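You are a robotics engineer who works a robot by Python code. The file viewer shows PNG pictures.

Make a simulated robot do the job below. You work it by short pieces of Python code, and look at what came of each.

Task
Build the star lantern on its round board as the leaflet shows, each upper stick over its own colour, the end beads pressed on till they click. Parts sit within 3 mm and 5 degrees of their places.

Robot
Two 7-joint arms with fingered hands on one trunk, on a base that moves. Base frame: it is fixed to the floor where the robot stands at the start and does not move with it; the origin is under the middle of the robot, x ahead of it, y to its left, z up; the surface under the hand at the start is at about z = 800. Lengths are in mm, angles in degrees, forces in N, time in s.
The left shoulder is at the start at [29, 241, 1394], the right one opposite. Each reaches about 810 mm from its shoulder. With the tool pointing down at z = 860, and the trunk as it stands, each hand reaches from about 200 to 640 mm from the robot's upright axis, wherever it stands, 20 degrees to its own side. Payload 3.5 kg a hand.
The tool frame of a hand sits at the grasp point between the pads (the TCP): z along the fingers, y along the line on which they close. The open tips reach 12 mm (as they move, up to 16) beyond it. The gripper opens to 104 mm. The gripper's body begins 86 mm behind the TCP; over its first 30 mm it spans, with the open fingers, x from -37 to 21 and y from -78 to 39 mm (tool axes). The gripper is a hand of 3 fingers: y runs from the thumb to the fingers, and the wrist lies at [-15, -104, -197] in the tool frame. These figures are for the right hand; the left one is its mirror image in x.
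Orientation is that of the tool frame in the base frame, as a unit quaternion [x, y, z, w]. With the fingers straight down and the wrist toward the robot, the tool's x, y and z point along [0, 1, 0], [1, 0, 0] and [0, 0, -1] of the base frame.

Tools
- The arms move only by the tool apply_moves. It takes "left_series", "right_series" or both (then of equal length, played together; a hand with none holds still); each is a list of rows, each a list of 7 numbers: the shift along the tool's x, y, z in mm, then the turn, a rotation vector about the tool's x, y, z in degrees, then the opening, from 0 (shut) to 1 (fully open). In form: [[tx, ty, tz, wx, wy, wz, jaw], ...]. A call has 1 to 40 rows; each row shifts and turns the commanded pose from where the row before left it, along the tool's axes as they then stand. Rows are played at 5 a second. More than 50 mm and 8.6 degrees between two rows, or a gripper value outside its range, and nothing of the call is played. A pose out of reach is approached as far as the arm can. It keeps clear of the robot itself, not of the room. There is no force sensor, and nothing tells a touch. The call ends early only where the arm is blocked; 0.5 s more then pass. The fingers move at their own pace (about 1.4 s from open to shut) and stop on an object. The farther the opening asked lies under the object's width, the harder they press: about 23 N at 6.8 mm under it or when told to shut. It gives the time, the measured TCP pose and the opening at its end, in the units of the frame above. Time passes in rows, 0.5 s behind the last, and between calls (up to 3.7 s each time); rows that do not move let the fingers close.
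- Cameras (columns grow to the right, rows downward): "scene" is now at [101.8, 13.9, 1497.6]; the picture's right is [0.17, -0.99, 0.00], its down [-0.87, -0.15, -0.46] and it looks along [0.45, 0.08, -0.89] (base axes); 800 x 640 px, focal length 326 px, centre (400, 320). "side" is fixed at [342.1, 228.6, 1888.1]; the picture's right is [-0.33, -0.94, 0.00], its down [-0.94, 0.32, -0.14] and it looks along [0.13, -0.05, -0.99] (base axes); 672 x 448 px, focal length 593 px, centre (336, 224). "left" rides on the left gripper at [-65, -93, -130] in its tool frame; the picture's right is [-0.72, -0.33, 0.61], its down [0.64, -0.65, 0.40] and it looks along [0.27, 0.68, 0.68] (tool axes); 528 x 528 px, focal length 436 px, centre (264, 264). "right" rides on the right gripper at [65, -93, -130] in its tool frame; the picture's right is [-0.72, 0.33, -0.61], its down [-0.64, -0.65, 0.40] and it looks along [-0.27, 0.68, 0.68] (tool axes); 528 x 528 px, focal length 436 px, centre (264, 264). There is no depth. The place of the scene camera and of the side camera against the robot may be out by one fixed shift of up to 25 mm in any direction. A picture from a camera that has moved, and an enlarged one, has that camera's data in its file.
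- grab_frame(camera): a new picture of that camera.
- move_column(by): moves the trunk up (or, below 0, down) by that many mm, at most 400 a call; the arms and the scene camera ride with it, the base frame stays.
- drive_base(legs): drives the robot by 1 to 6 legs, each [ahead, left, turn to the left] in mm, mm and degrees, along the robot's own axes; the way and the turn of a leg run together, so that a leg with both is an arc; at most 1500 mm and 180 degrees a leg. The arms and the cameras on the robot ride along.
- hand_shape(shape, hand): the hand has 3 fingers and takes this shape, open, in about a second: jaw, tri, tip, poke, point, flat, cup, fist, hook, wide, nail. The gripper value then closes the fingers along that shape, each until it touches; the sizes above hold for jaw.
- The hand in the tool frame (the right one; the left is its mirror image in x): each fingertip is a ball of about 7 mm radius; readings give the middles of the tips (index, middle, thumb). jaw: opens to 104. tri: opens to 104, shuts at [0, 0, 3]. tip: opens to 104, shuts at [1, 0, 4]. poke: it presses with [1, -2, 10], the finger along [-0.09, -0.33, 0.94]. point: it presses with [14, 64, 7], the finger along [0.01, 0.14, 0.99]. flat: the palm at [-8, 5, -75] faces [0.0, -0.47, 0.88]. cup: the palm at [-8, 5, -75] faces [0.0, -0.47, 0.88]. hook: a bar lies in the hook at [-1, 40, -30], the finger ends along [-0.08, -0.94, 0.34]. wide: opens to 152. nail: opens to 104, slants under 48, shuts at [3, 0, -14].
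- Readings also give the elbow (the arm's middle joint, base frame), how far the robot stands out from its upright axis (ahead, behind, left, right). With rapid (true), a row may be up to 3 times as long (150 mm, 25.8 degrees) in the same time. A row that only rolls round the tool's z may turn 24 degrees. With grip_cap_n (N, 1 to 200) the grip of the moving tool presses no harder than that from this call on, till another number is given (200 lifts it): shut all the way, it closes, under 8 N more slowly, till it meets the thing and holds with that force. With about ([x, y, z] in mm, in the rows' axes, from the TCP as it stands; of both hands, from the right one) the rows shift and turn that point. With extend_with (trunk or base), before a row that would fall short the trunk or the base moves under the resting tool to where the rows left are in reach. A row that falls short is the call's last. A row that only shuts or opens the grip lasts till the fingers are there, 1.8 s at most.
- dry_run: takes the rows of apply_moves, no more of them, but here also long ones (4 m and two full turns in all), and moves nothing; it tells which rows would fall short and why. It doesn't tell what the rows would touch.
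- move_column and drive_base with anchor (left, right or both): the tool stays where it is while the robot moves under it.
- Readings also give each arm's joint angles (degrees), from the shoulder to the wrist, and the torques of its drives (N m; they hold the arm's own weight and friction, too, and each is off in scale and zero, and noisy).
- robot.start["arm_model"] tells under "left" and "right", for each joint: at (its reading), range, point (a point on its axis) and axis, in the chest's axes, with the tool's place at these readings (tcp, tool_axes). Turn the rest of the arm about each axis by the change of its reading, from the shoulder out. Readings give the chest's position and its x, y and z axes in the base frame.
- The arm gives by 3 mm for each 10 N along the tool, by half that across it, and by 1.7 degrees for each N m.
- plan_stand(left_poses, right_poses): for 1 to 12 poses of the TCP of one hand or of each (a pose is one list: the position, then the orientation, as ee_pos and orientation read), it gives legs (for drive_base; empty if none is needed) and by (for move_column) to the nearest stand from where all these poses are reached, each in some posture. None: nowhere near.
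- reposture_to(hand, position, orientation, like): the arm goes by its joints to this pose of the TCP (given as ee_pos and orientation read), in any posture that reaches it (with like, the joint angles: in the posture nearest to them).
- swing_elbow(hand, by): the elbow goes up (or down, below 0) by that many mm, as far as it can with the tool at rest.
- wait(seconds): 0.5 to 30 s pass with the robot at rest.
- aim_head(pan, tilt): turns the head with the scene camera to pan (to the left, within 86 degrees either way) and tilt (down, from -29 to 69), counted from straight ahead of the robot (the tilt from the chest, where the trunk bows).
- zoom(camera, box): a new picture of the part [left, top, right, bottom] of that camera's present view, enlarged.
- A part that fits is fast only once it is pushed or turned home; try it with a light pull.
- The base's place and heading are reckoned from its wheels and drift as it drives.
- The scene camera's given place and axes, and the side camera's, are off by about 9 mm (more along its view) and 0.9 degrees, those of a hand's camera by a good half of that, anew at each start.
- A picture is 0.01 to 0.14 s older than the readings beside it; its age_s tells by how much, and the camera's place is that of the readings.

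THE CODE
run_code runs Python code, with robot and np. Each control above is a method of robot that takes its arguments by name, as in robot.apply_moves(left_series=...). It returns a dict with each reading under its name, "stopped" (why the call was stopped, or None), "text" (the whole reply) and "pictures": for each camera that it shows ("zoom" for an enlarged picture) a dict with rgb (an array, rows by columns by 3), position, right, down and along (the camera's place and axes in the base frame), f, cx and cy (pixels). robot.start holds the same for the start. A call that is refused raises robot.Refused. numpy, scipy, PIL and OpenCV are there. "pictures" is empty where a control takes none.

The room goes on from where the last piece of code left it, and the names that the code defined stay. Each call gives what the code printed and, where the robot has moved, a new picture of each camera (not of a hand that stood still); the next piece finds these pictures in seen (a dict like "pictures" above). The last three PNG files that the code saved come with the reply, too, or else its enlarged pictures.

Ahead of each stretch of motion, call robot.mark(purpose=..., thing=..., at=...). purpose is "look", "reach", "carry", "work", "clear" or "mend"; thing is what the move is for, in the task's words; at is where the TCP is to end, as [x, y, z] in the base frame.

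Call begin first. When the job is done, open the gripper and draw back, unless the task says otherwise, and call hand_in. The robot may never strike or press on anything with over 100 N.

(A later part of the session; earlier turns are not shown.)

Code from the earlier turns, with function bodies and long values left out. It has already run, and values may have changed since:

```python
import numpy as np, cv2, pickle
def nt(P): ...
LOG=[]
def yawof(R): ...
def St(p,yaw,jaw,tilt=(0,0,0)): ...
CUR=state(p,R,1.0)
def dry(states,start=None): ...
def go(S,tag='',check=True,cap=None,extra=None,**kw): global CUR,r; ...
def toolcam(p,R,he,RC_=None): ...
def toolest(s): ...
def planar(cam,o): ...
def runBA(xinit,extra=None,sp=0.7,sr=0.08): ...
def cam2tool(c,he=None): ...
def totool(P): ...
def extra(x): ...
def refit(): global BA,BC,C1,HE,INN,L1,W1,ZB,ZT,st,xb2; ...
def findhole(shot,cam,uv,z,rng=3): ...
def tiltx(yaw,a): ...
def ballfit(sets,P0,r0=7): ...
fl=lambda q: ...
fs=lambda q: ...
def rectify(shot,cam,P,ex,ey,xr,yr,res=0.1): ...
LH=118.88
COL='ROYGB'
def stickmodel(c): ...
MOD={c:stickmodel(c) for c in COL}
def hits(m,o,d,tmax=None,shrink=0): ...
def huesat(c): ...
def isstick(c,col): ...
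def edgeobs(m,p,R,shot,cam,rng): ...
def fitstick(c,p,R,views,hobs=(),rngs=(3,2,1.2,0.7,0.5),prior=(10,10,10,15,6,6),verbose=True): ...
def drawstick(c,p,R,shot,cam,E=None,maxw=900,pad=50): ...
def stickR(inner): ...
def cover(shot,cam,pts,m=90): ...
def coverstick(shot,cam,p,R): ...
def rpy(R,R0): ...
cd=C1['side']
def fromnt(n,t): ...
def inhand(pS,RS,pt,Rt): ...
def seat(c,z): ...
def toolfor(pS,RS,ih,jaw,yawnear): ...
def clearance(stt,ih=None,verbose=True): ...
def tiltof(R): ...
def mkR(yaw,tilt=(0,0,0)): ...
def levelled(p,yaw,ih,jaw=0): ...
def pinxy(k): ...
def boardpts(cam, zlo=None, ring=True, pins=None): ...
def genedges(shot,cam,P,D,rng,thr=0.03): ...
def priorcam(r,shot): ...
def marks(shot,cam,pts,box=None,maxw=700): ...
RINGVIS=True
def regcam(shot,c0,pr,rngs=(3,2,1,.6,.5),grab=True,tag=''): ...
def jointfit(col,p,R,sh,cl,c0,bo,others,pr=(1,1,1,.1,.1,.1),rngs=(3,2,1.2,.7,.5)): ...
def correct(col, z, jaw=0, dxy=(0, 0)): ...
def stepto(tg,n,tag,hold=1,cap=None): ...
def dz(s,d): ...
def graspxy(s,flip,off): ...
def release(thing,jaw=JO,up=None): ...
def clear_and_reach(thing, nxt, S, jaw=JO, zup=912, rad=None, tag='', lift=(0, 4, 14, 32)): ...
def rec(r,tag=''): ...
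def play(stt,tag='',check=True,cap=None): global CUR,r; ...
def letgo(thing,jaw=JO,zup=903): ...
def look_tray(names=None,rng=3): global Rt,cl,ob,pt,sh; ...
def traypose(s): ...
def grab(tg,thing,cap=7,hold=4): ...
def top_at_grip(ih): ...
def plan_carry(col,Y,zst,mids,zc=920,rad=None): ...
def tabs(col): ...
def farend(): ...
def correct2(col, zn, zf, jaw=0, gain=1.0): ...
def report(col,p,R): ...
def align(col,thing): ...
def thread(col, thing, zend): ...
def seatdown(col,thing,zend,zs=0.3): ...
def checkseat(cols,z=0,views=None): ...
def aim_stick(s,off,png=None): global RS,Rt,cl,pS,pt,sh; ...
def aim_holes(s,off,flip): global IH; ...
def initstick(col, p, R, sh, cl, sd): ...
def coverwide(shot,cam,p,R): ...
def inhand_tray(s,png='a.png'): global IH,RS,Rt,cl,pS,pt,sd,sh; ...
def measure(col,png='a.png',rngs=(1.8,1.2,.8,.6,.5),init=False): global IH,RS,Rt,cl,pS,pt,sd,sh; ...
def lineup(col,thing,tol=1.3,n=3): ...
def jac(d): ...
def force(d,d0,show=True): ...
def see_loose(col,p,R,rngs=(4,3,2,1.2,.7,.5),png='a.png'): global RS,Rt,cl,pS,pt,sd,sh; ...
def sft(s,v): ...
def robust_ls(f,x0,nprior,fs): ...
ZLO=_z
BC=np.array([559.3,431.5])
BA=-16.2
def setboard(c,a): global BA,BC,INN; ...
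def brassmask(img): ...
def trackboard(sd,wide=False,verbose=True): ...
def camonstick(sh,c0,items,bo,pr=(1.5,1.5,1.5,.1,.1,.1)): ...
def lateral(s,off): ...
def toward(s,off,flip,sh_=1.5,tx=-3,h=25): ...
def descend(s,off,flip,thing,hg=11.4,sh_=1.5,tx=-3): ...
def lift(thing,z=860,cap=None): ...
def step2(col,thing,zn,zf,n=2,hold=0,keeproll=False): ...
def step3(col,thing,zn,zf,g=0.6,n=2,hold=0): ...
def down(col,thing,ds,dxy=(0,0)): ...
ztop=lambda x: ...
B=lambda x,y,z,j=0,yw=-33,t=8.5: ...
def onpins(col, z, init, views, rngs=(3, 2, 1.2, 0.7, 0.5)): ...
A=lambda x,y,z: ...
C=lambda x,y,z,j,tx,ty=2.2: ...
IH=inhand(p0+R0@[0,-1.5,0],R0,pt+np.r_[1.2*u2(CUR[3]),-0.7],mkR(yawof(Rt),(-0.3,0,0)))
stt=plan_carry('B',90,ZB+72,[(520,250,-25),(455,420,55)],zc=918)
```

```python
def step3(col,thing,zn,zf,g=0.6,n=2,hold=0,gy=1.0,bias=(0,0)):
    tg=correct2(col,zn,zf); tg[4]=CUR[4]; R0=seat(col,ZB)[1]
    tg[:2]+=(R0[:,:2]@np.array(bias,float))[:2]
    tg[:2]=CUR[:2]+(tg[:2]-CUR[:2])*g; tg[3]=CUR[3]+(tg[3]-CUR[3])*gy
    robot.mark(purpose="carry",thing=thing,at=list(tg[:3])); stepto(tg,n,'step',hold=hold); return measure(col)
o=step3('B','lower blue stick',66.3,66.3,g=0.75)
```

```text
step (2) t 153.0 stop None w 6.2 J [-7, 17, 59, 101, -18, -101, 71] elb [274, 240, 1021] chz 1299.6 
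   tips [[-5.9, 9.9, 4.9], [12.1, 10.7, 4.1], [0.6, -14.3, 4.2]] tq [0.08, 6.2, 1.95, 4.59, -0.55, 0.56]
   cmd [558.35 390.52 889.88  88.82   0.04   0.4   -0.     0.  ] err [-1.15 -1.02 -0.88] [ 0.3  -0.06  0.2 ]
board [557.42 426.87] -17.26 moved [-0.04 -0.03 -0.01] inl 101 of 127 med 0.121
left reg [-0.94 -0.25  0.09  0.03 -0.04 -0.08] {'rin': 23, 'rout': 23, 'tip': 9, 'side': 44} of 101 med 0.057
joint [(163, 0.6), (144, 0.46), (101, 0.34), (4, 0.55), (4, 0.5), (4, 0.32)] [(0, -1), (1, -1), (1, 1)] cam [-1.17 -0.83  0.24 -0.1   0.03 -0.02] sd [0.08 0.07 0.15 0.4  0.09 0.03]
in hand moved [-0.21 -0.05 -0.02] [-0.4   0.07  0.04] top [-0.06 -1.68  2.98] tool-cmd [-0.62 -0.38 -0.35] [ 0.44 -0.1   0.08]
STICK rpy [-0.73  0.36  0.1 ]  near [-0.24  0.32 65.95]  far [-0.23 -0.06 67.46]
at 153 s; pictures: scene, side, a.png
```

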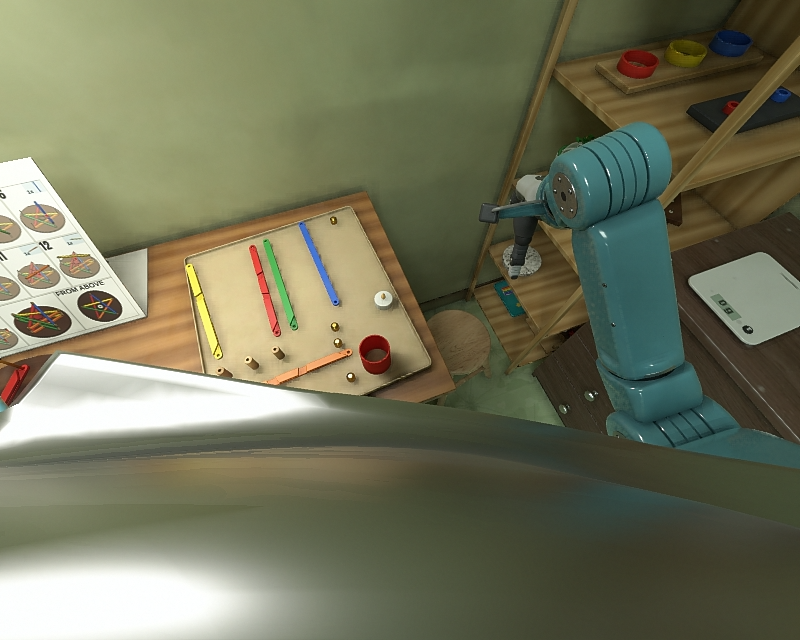

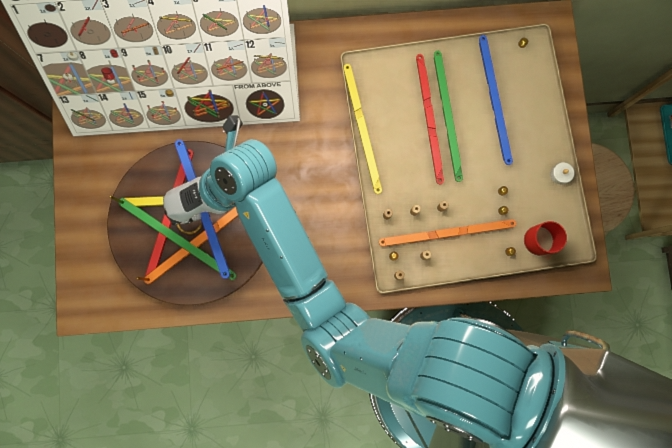

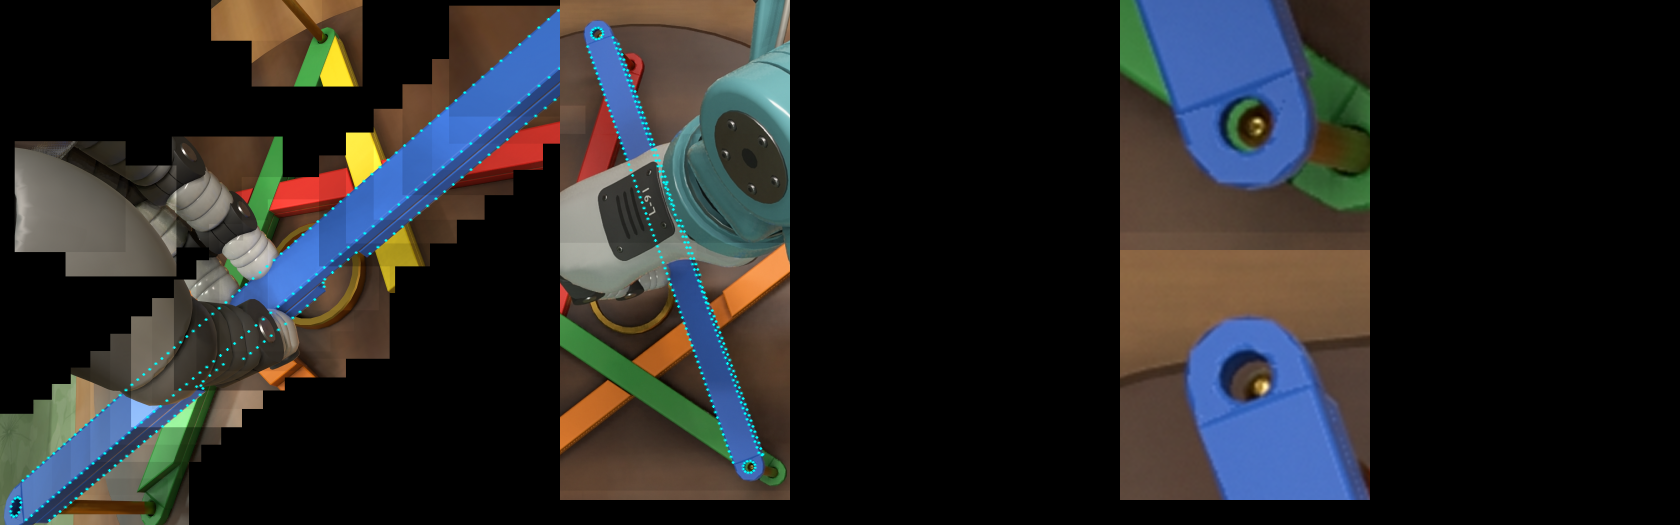

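```python
o=down('B','lower blue stick',(3,7.5))
```

```text
down (2) t 153.6 stop None w 6.2 J [-7, 17, 59, 100, -18, -99, 71] elb [270, 240, 1019] chz 1299.6 
   tips [[-5.9, 9.9, 4.9], [12.1, 10.7, 4.1], [0.6, -14.3, 4.2]] tq [0.56, 6.25, 1.7, 4.39, -0.63, 0.39]
   cmd [558.35 390.52 882.38  88.82   0.04   0.4   -0.     0.  ] err [-0.65 -0.92 -0.18] [ 0.3  -0.06  0.2 ]
board [556.96 426.28] -17.22 moved [-0.46 -0.59  0.04] inl 53 of 104 med 0.195
left reg [-0.98  0.62  0.21 -0.01 -0.02 -0.05] {'rin': 20, 'tip': 10, 'side': 40, 'rout': 23} of 98 med 0.057
joint [(165, 0.58), (155, 0.49), (98, 0.31)] [] cam [-1.01  0.4   0.29 -0.06 -0.01 -0.04] sd [0.23 0.09 0.23 0.4  0.14 0.04]
in hand moved [0.56 1.13 1.96] [-0.04 -0.01 -0.17] top [-0.01 -0.53  4.95] tool-cmd [-1.46 -1.28 -0.92] [ 0.29 -0.09  0.1 ]
STICK rpy [-0.62  0.35 -0.14]  near [-1.18  0.69 55.94]  far [-1.18  1.28 57.4 ]
at 154 s; pictures: scene, left, side, a.png
```

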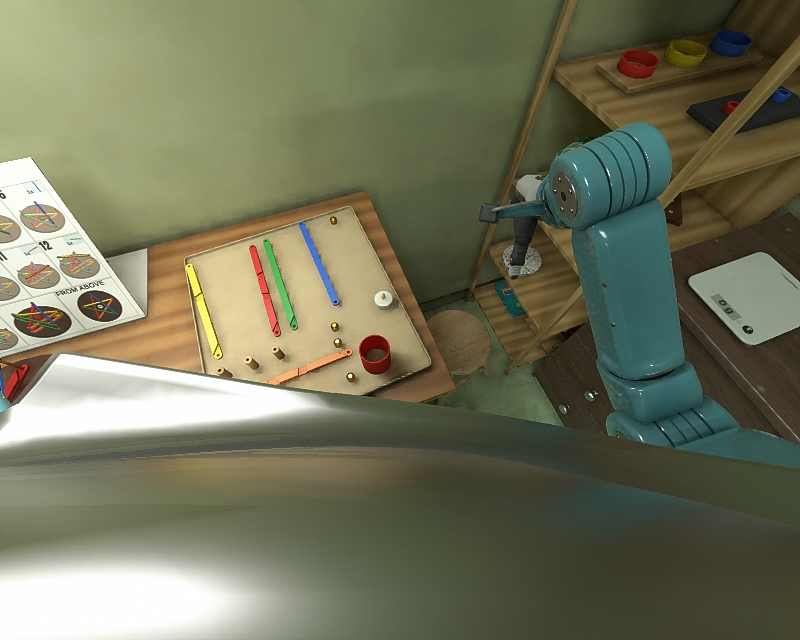

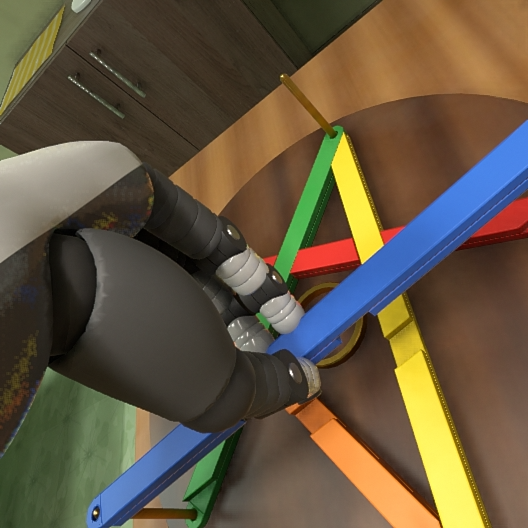

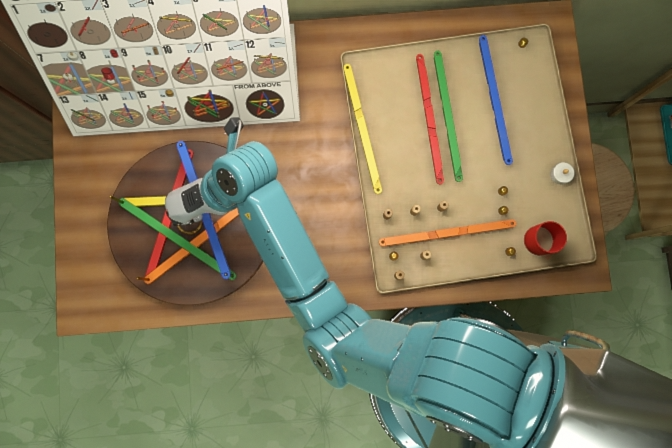

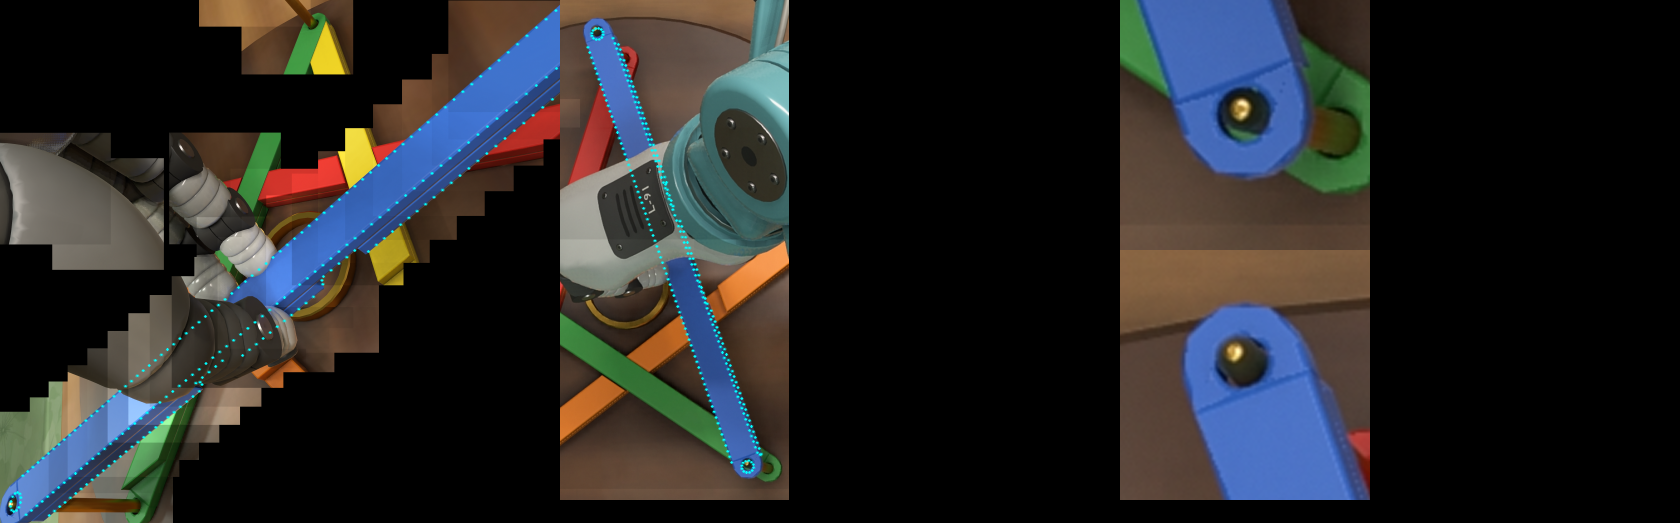

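```python
_tb=trackboard
def inliers(sd):
    P,D,L=boardpts(cd,ZLO,RINGVIS); idx,uv,nv,sg=genedges(sd,cd,P,D,0.6)
    return int((np.abs(((cd.proj(P[idx])-uv)*nv).sum(1))/sg*0.15<0.2).sum())
def trackboard(sd,wide=False):
    B0,A0=BC.copy(),BA; _tb(sd,wide,verbose=False); n1=inliers(sd); B1,A1=BC.copy(),BA; setboard(B0,A0); n0=inliers(sd)
    if n1>1.12*n0+3: setboard(B1,A1); print('BOARD MOVED',B1-B0,A1-A0,n0,n1)
    else: print('board still',n0,n1,(B1-B0).round(2))
setboard([557.39,426.90],-17.26)
IH=(IH[0]-np.array([0.56,1.13,1.96]),IH[1])
o=measure('B')
```

```text
board still 75 83 [ 0.08 -0.02]
left reg [-0.91  0.08  0.5   0.03 -0.02 -0.03] {'rin': 20, 'tip': 10, 'side': 40, 'rout': 23} of 98 med 0.059
joint [(163, 0.79), (144, 0.48), (98, 0.31)] [] cam [-1.   -0.27  0.63 -0.05  0.02 -0.02] sd [0.27 0.08 0.22 0.42 0.13 0.04]
in hand moved [0.11 0.15 0.3 ] [-0.28 -0.11 -0.01] top [-0.05 -1.48  3.29] tool-cmd [-1.04 -0.63 -0.91] [ 0.3  -0.1   0.13]
STICK rpy [-0.92  0.24 -0.14]  near [-0.75 -0.24 57.84]  far [-0.74  0.34 58.83]
at 154 s; pictures: a.png
```

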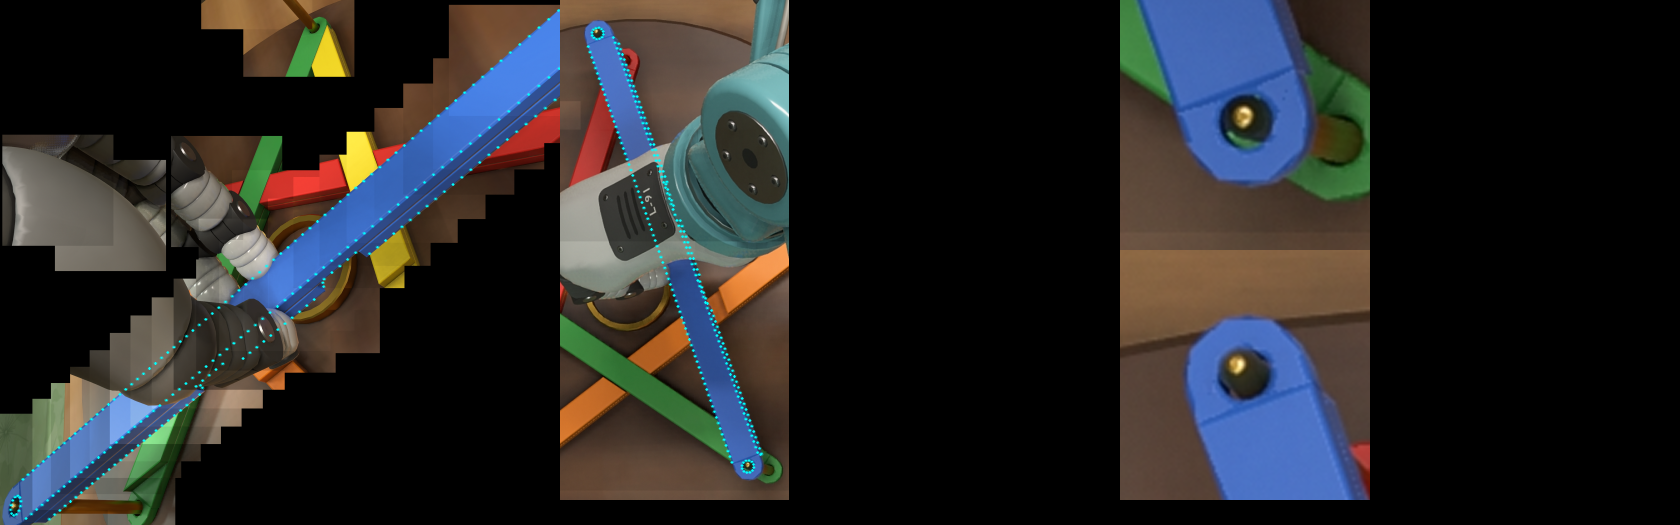

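```python
p0,R0=seat('B',ZB); ex,ey=R0[:,0],R0[:,1]
t=sft(CUR,ex*0.65+[0,0,-10]); robot.mark(purpose="carry",thing="lower blue stick",at=list(t[:3]))
play([dz(t,7),dz(t,3.5),t],'down',check=False); o=measure('B')
```

```text
down (3) t 154.5 stop None w 6.2 J [-7, 16, 59, 99, -18, -98, 72] elb [272, 240, 1014] chz 1299.6 
   tips [[-5.9, 9.9, 4.9], [12.1, 10.7, 4.1], [0.6, -14.3, 4.2]] tq [0.03, 6.07, 1.91, 4.41, -0.62, 0.47]
   cmd [559.   390.53 872.38  88.82   0.04   0.4   -0.     0.  ] err [-2.4   0.07 -0.08] [ 0.3  -0.06  0.2 ]
board still 76 80 [ 0.03 -0.05]
left reg [-0.6  -0.41 -0.35  0.06  0.    0.05] {'rin': 4, 'rout': 8, 'tip': 11, 'side': 38} of 80 med 0.084
joint [(165, 0.6), (152, 0.45), (80, 0.49)] [] cam [-0.62 -0.83 -0.26 -0.01  0.01  0.02] sd [0.25 0.09 0.22 0.42 0.12 0.04]
in hand moved [-0.17 -0.28 -0.49] [0.52 0.1  0.13] top [-0.06 -1.85  2.8 ] tool-cmd [-1.63 -0.53  0.91] [ 0.35 -0.02  0.12]
STICK rpy [-0.44  0.43 -0.  ]  near [-0.52 -0.18 51.53]  far [-0.53 -0.19 49.75]
at 155 s; pictures: scene, left, side, a.png
```

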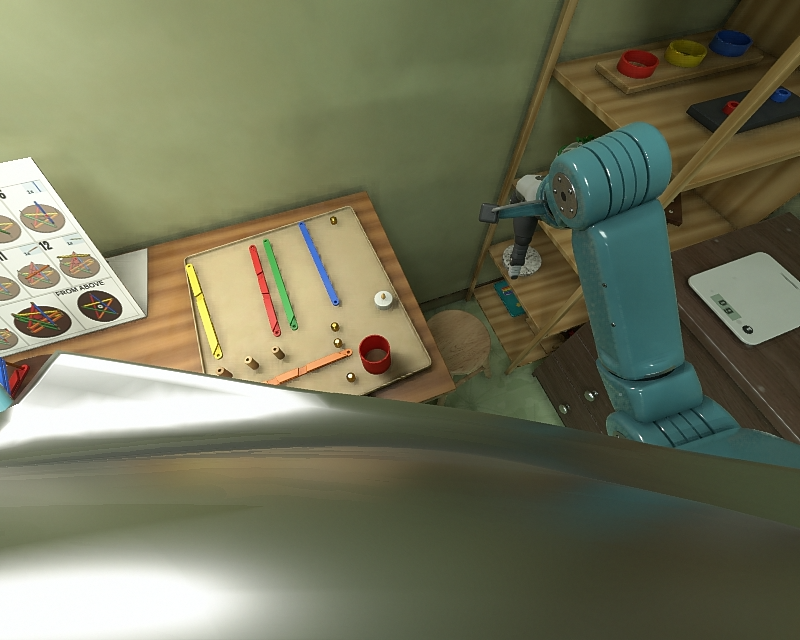

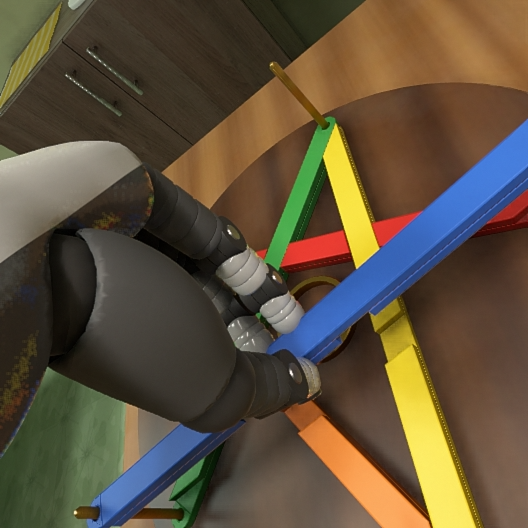

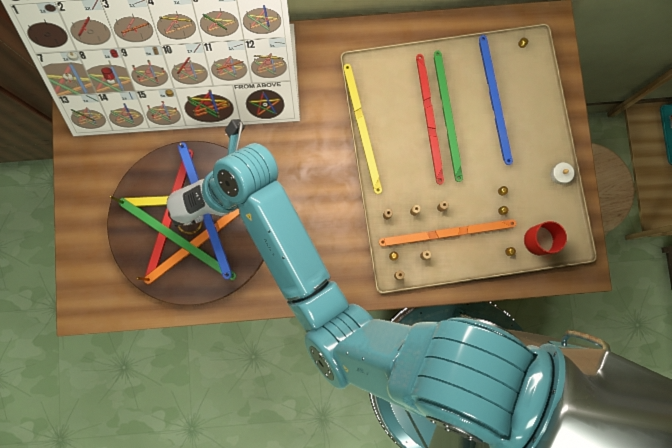

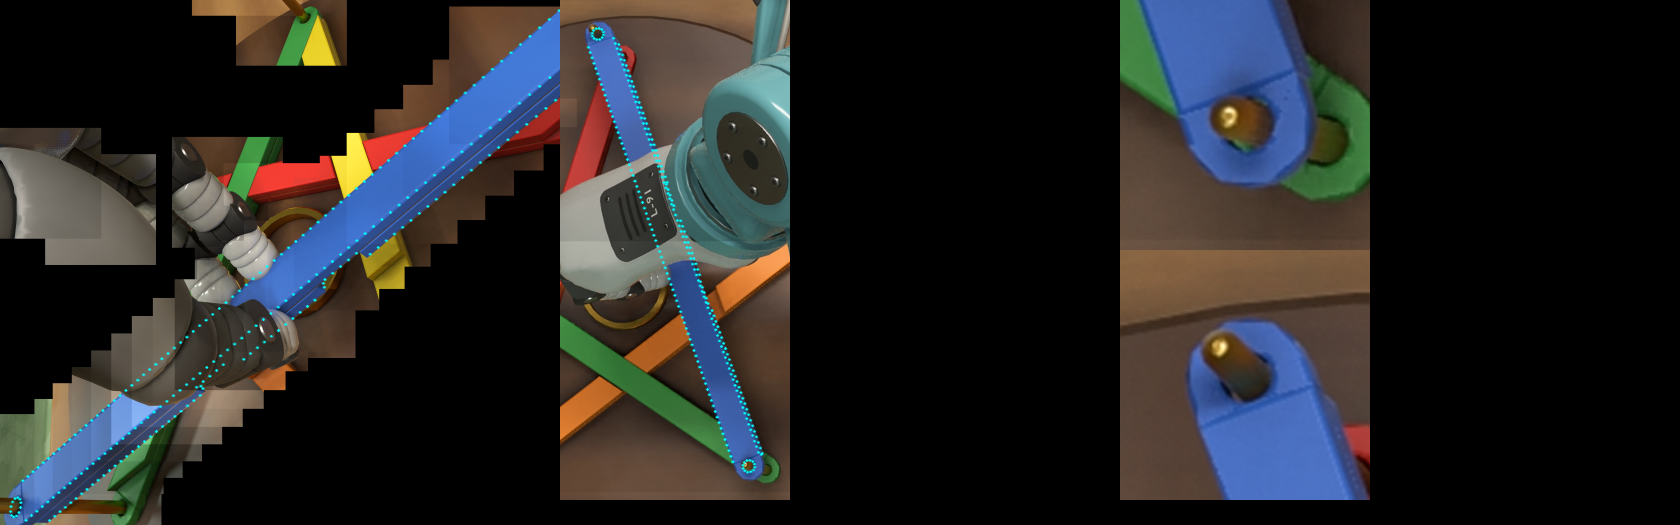

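```python
t=sft(CUR,ex*0.45+ey*0.1+[0,0,-17]); robot.mark(purpose="carry",thing="lower blue stick",at=list(t[:3]))
play([dz(t,13.5),dz(t,9),dz(t,4),t],'down',check=False); o=measure('B')
```

```text
down (4) t 155.8 stop None w 6.2 J [-7, 16, 58, 96, -19, -94, 74] elb [272, 230, 1016] chz 1299.6 
   tips [[-5.9, 9.9, 4.9], [12.1, 10.7, 4.1], [0.6, -14.3, 4.2]] tq [0.58, 6.26, 1.72, 4.77, -0.55, 0.57]
   cmd [559.45 390.64 855.38  88.82   0.04   0.4   -0.     0.  ] err [ 0.05 -0.84 -1.48] [0.31 0.05 0.2 ]
board still 78 65 [-0.12 -0.18]
left reg [-0.96  0.29 -0.13  0.05 -0.02 -0.01] {'rin': 4, 'rout': 6, 'tip': 11, 'side': 37} of 81 med 0.086
joint [(155, 0.65), (153, 0.6), (81, 0.42)] [] cam [-0.91 -0.13 -0.08 -0.03 -0.03 -0.03] sd [0.27 0.09 0.21 0.42 0.11 0.04]
in hand moved [ 0.81 -0.04  0.08] [-0.32  3.61 -0.02] top [ 0.12 -1.82  2.9 ] tool-cmd [-1.12 -0.63 -1.13] [0.27 0.04 0.17]
STICK rpy [-0.68  4.09 -0.08]  near [ 0.22  0.05 39.99]  far [-0.38 -0.37 23.03]
at 156 s; pictures: scene, left, side, a.png
```

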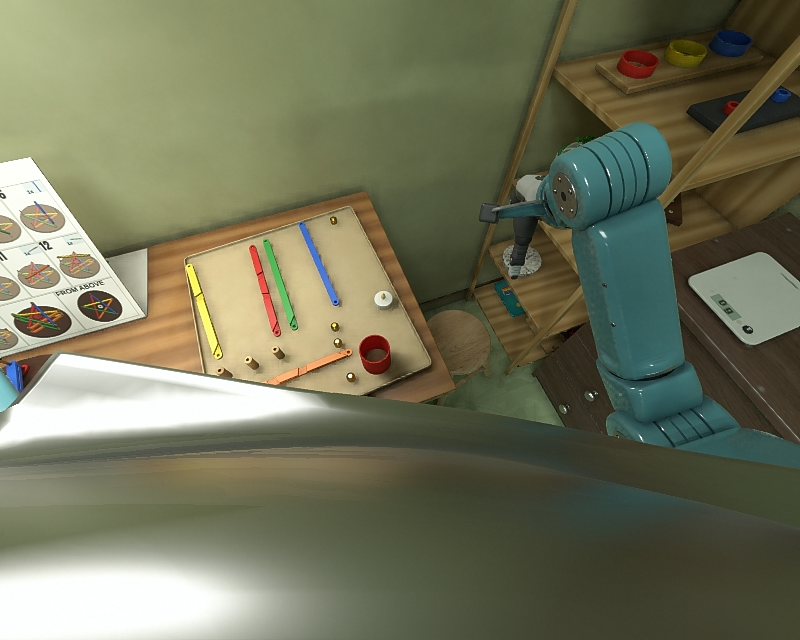

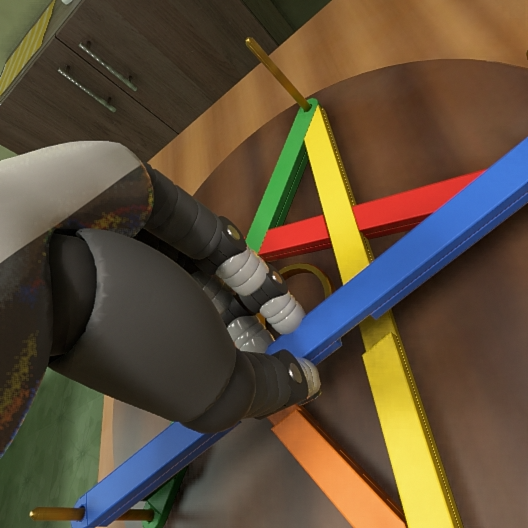

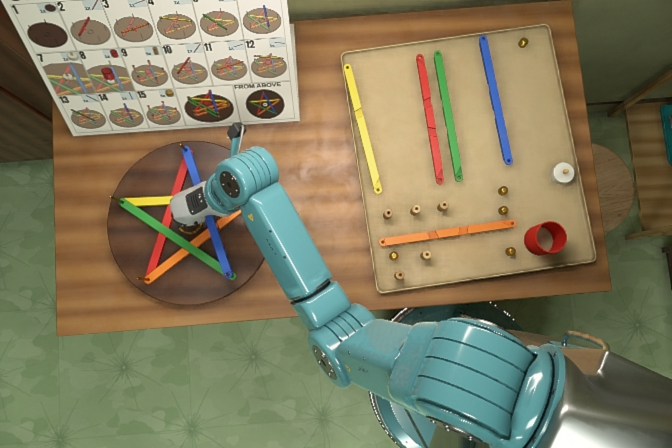

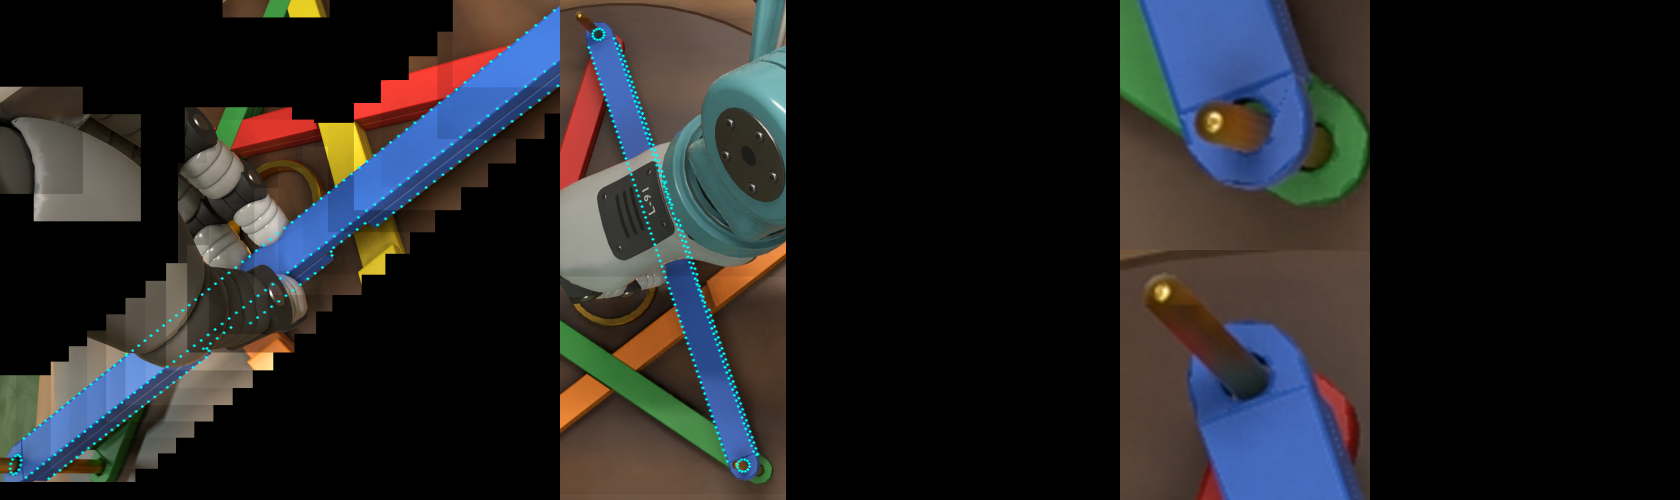

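```python
t=sft(CUR,-ex*0.9+[0,0,-6.5]); robot.mark(purpose="carry",thing="lower blue stick",at=list(t[:3]))
play([dz(t,6.5),dz(t,3.5),t],'down',check=False); o=measure('B'); force(LOG[-1],LOG[-3])
```

```text
down (3) t 156.8 stop None w 6.2 J [-7, 16, 58, 95, -18, -94, 75] elb [266, 236, 1016] chz 1299.6 
   tips [[-5.9, 9.9, 4.9], [11.5, 10.5, 4.1], [-0.1, -13.8, 4.4]] tq [0.59, 6.22, 2.11, 4.38, -0.52, 0.44]
   cmd [558.55 390.63 848.88  88.82   0.04   0.4   -0.     0.  ] err [-0.55 -1.33 -0.18] [0.31 0.05 0.2 ]
board still 74 55 [-0.53 -0.52]
left reg [-1.34  0.34 -0.    0.08 -0.02  0.  ] {'rin': 2, 'rout': 8, 'tip': 13, 'side': 38} of 81 med 0.079
joint [(146, 0.35), (162, 0.45), (81, 0.42)] [] cam [-1.22  0.04  0.04  0.03 -0.05 -0.02] sd [0.27 0.07 0.18 0.38 0.11 0.04]
in hand moved [0.7  0.63 0.4 ] [ 2.73 -3.47  0.24] top [-0.05 -1.63  3.3 ] tool-cmd [-0.69 -0.75  0.4 ] [ 0.24 -0.02  0.18]
STICK rpy [2.08 0.55 0.07]  near [-1.52  0.29 25.01]  far [-1.51 -0.04 27.3 ]
force on hand [ 0.01  0.55 -0.28] sd [0.54 0.7  1.02] res [ 0.37  0.17  0.33 -0.14  0.02 -0.02 -0.01]
at 157 s; pictures: scene, left, side, a.png
```

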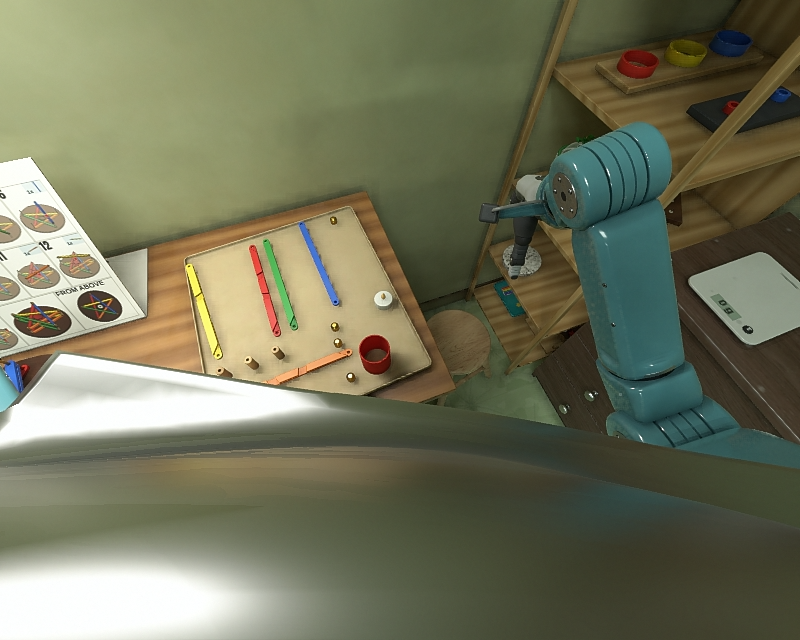

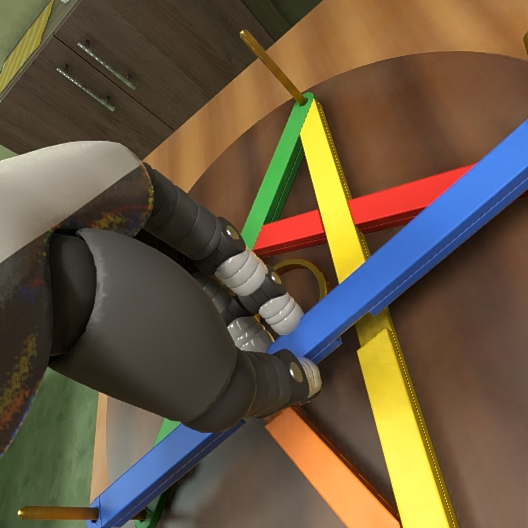

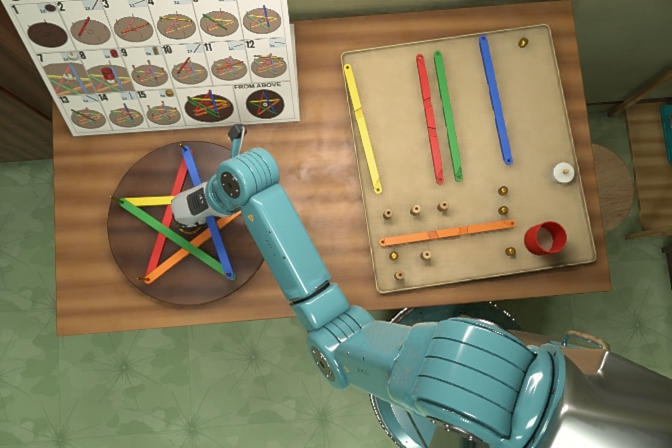

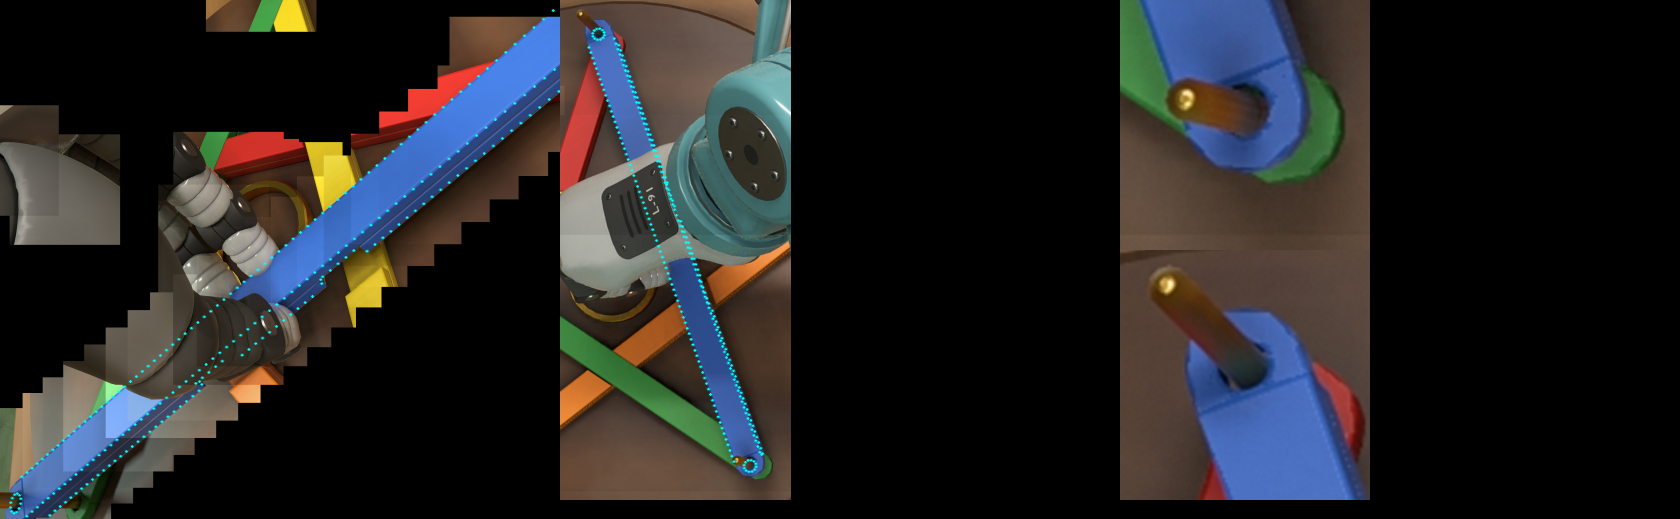

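```python
for c in COL:
    m=stickmodel(c); i=COL.index(c); endtop={1:i<4,-1:i==0}; P=list(m['P']); D=list(m['D'])
    for s in (-1,1):
        z0,z1=(0,5) if endtop[s] else (5,10)
        for an in np.radians([-75,-45,-15,15,45,75]):
            n=np.array([s*np.cos(an),np.sin(an)]); d=np.array([-n[1],n[0]])
            for t in (-1.1,0,1.1):
                for z in (z0+.15,z1-.15): P.append(np.r_[np.array([s*LH,0])+6.85*n+t*d,z]); D.append(np.r_[d,0])
    m['P']=np.array(P); m['D']=np.array(D); MOD[c]=m
IH=(IH[0]-np.array([1.2,0,0]),IH[1])
o=measure('B')
```

```text
board still 74 52 [-0.57 -0.68]
left reg [-1.35  0.35 -0.01  0.08 -0.02 -0.  ] {'rin': 2, 'rout': 9, 'tip': 11, 'side': 38} of 82 med 0.08
joint [(156, 0.57), (207, 0.49), (82, 0.51)] [] cam [-1.25 -0.    0.05  0.02 -0.05 -0.02] sd [0.08 0.07 0.15 0.4  0.08 0.03]
in hand moved [-0.19 -0.61 -0.55] [-2.22  0.03  0.03] top [-0.06 -1.9   2.73] tool-cmd [-0.69 -0.71  0.42] [ 0.24 -0.02  0.19]
STICK rpy [-0.15  0.58  0.11]  near [-0.15 -0.07 25.52]  far [-0.14 -0.52 27.93]
at 157 s; pictures: a.png
```

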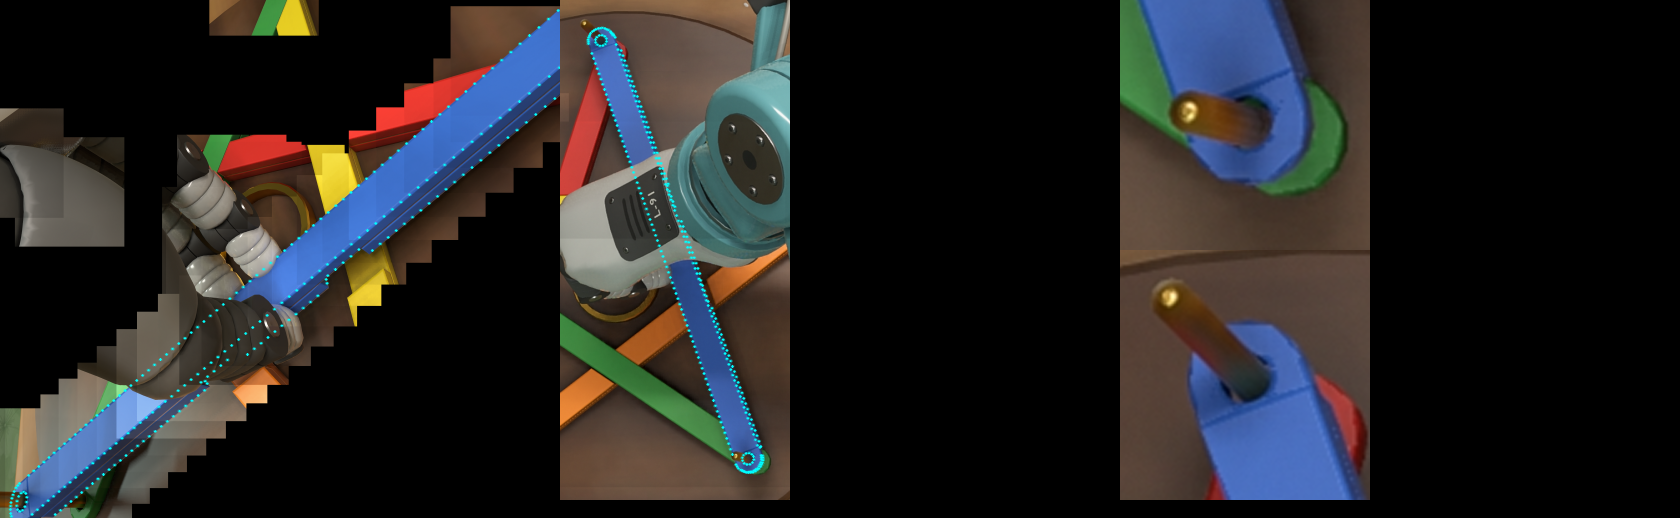

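```python
o=down('B','lower blue stick',(3.5,7.5,11),(-0.1*ex)[:2])
```

```text
down (3) t 157.7 stop None w 6.2 J [-7, 15, 57, 93, -18, -92, 76] elb [265, 232, 1015] chz 1299.6 
   tips [[-5.9, 9.9, 4.9], [11.5, 10.5, 4.1], [-0.1, -13.8, 4.4]] tq [0.66, 5.9, 1.66, 4.43, -0.66, 0.36]
   cmd [558.45 390.62 837.88  88.82   0.04   0.4   -0.     0.  ] err [-1.35 -1.02 -0.78] [0.31 0.05 0.2 ]
board still 82 86 [0.04 0.02]
left reg [ 0.19  0.31 -0.01  0.06  0.01 -0.06] {'rin': 21, 'tip': 9, 'side': 42, 'rout': 20} of 98 med 0.059
joint [(138, 0.25), (219, 0.45), (98, 0.33)] [] cam [ 0.13  0.2  -0.01  0.04  0.02 -0.08] sd [0.09 0.05 0.15 0.33 0.09 0.02]
in hand moved [-0.01  1.    0.79] [ 2.97  0.35 -0.26] top [-0.01 -1.42  3.54] tool-cmd [-0.86 -1.01 -1.02] [ 0.3  -0.14  0.13]
STICK rpy [ 2.76  0.82 -0.11]  near [-0.32  0.32 15.19]  far [-0.34 -0.04 11.76]
at 158 s; pictures: scene, left, side, a.png
```

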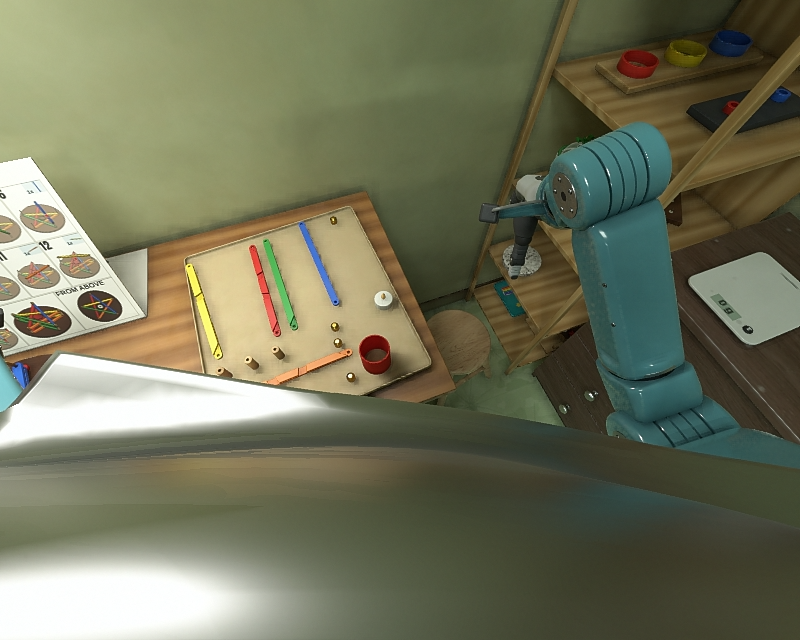

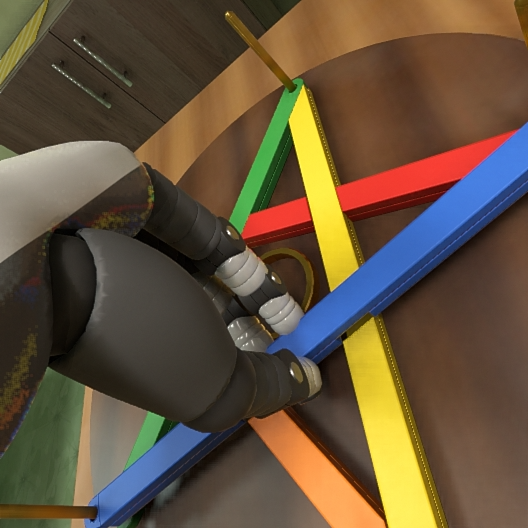

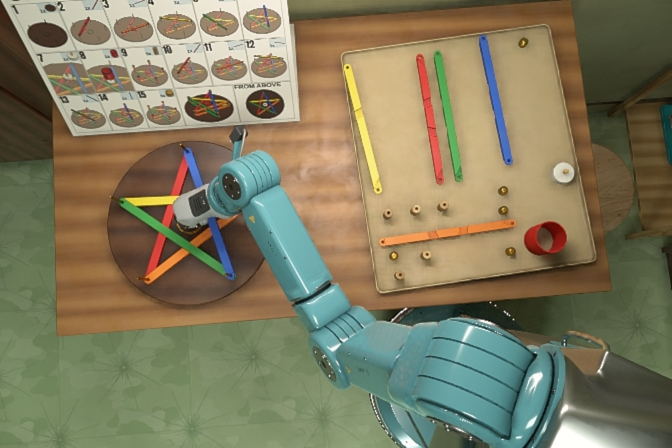

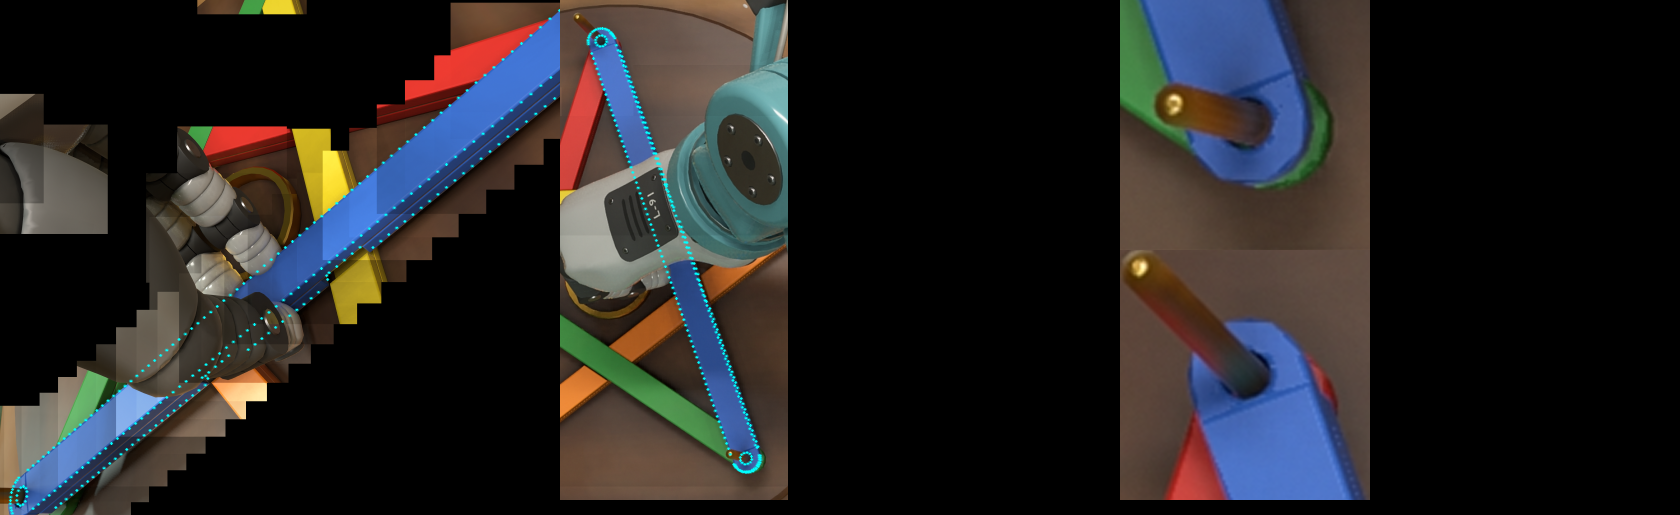

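```python
o=down('B','lower blue stick',(2.5,4.8,6.3),(-0.15*ey)[:2]); force(LOG[-1],LOG[-2])
```

```text
down (3) t 158.6 stop None w 5.9 J [-7, 15, 57, 92, -19, -91, 76] elb [266, 233, 1016] chz 1299.6 
   tips [[-5.9, 9.9, 4.9], [11.5, 10.5, 4.1], [1.2, -14.0, 4.3]] tq [0.76, 5.77, 1.69, 4.02, -0.62, 0.46]
   cmd [558.46 390.47 831.58  88.82   0.04   0.4   -0.     0.  ] err [-1.16 -0.07 -0.88] [ 0.3  -0.06  0.2 ]
board still 83 86 [0.06 0.02]
left reg [-0.16 -0.05  0.29  0.07  0.   -0.09] {'rin': 18, 'tip': 4, 'side': 46, 'rout': 19} of 91 med 0.064
joint [(135, 0.2), (215, 0.54), (91, 0.32)] [] cam [-0.18 -0.15  0.32  0.04  0.01 -0.09] sd [0.09 0.06 0.15 0.34 0.09 0.03]
in hand moved [ 0.28 -0.21 -0.26] [ 0.05 -0.6  -0.05] top [-0.06 -1.63  3.29] tool-cmd [-0.24 -0.25 -0.41] [ 0.3  -0.12  0.12]
STICK rpy [ 2.81  0.23 -0.17]  near [-0.04  0.2   7.55]  far [-0.04  0.87  8.54]
force on hand [-0.62 -0.63  1.44] sd [0.54 0.71 1.04] res [ 0.18  0.07  0.04 -0.08 -0.01 -0.   -0.01]
at 159 s; pictures: scene, left, side, a.png
```

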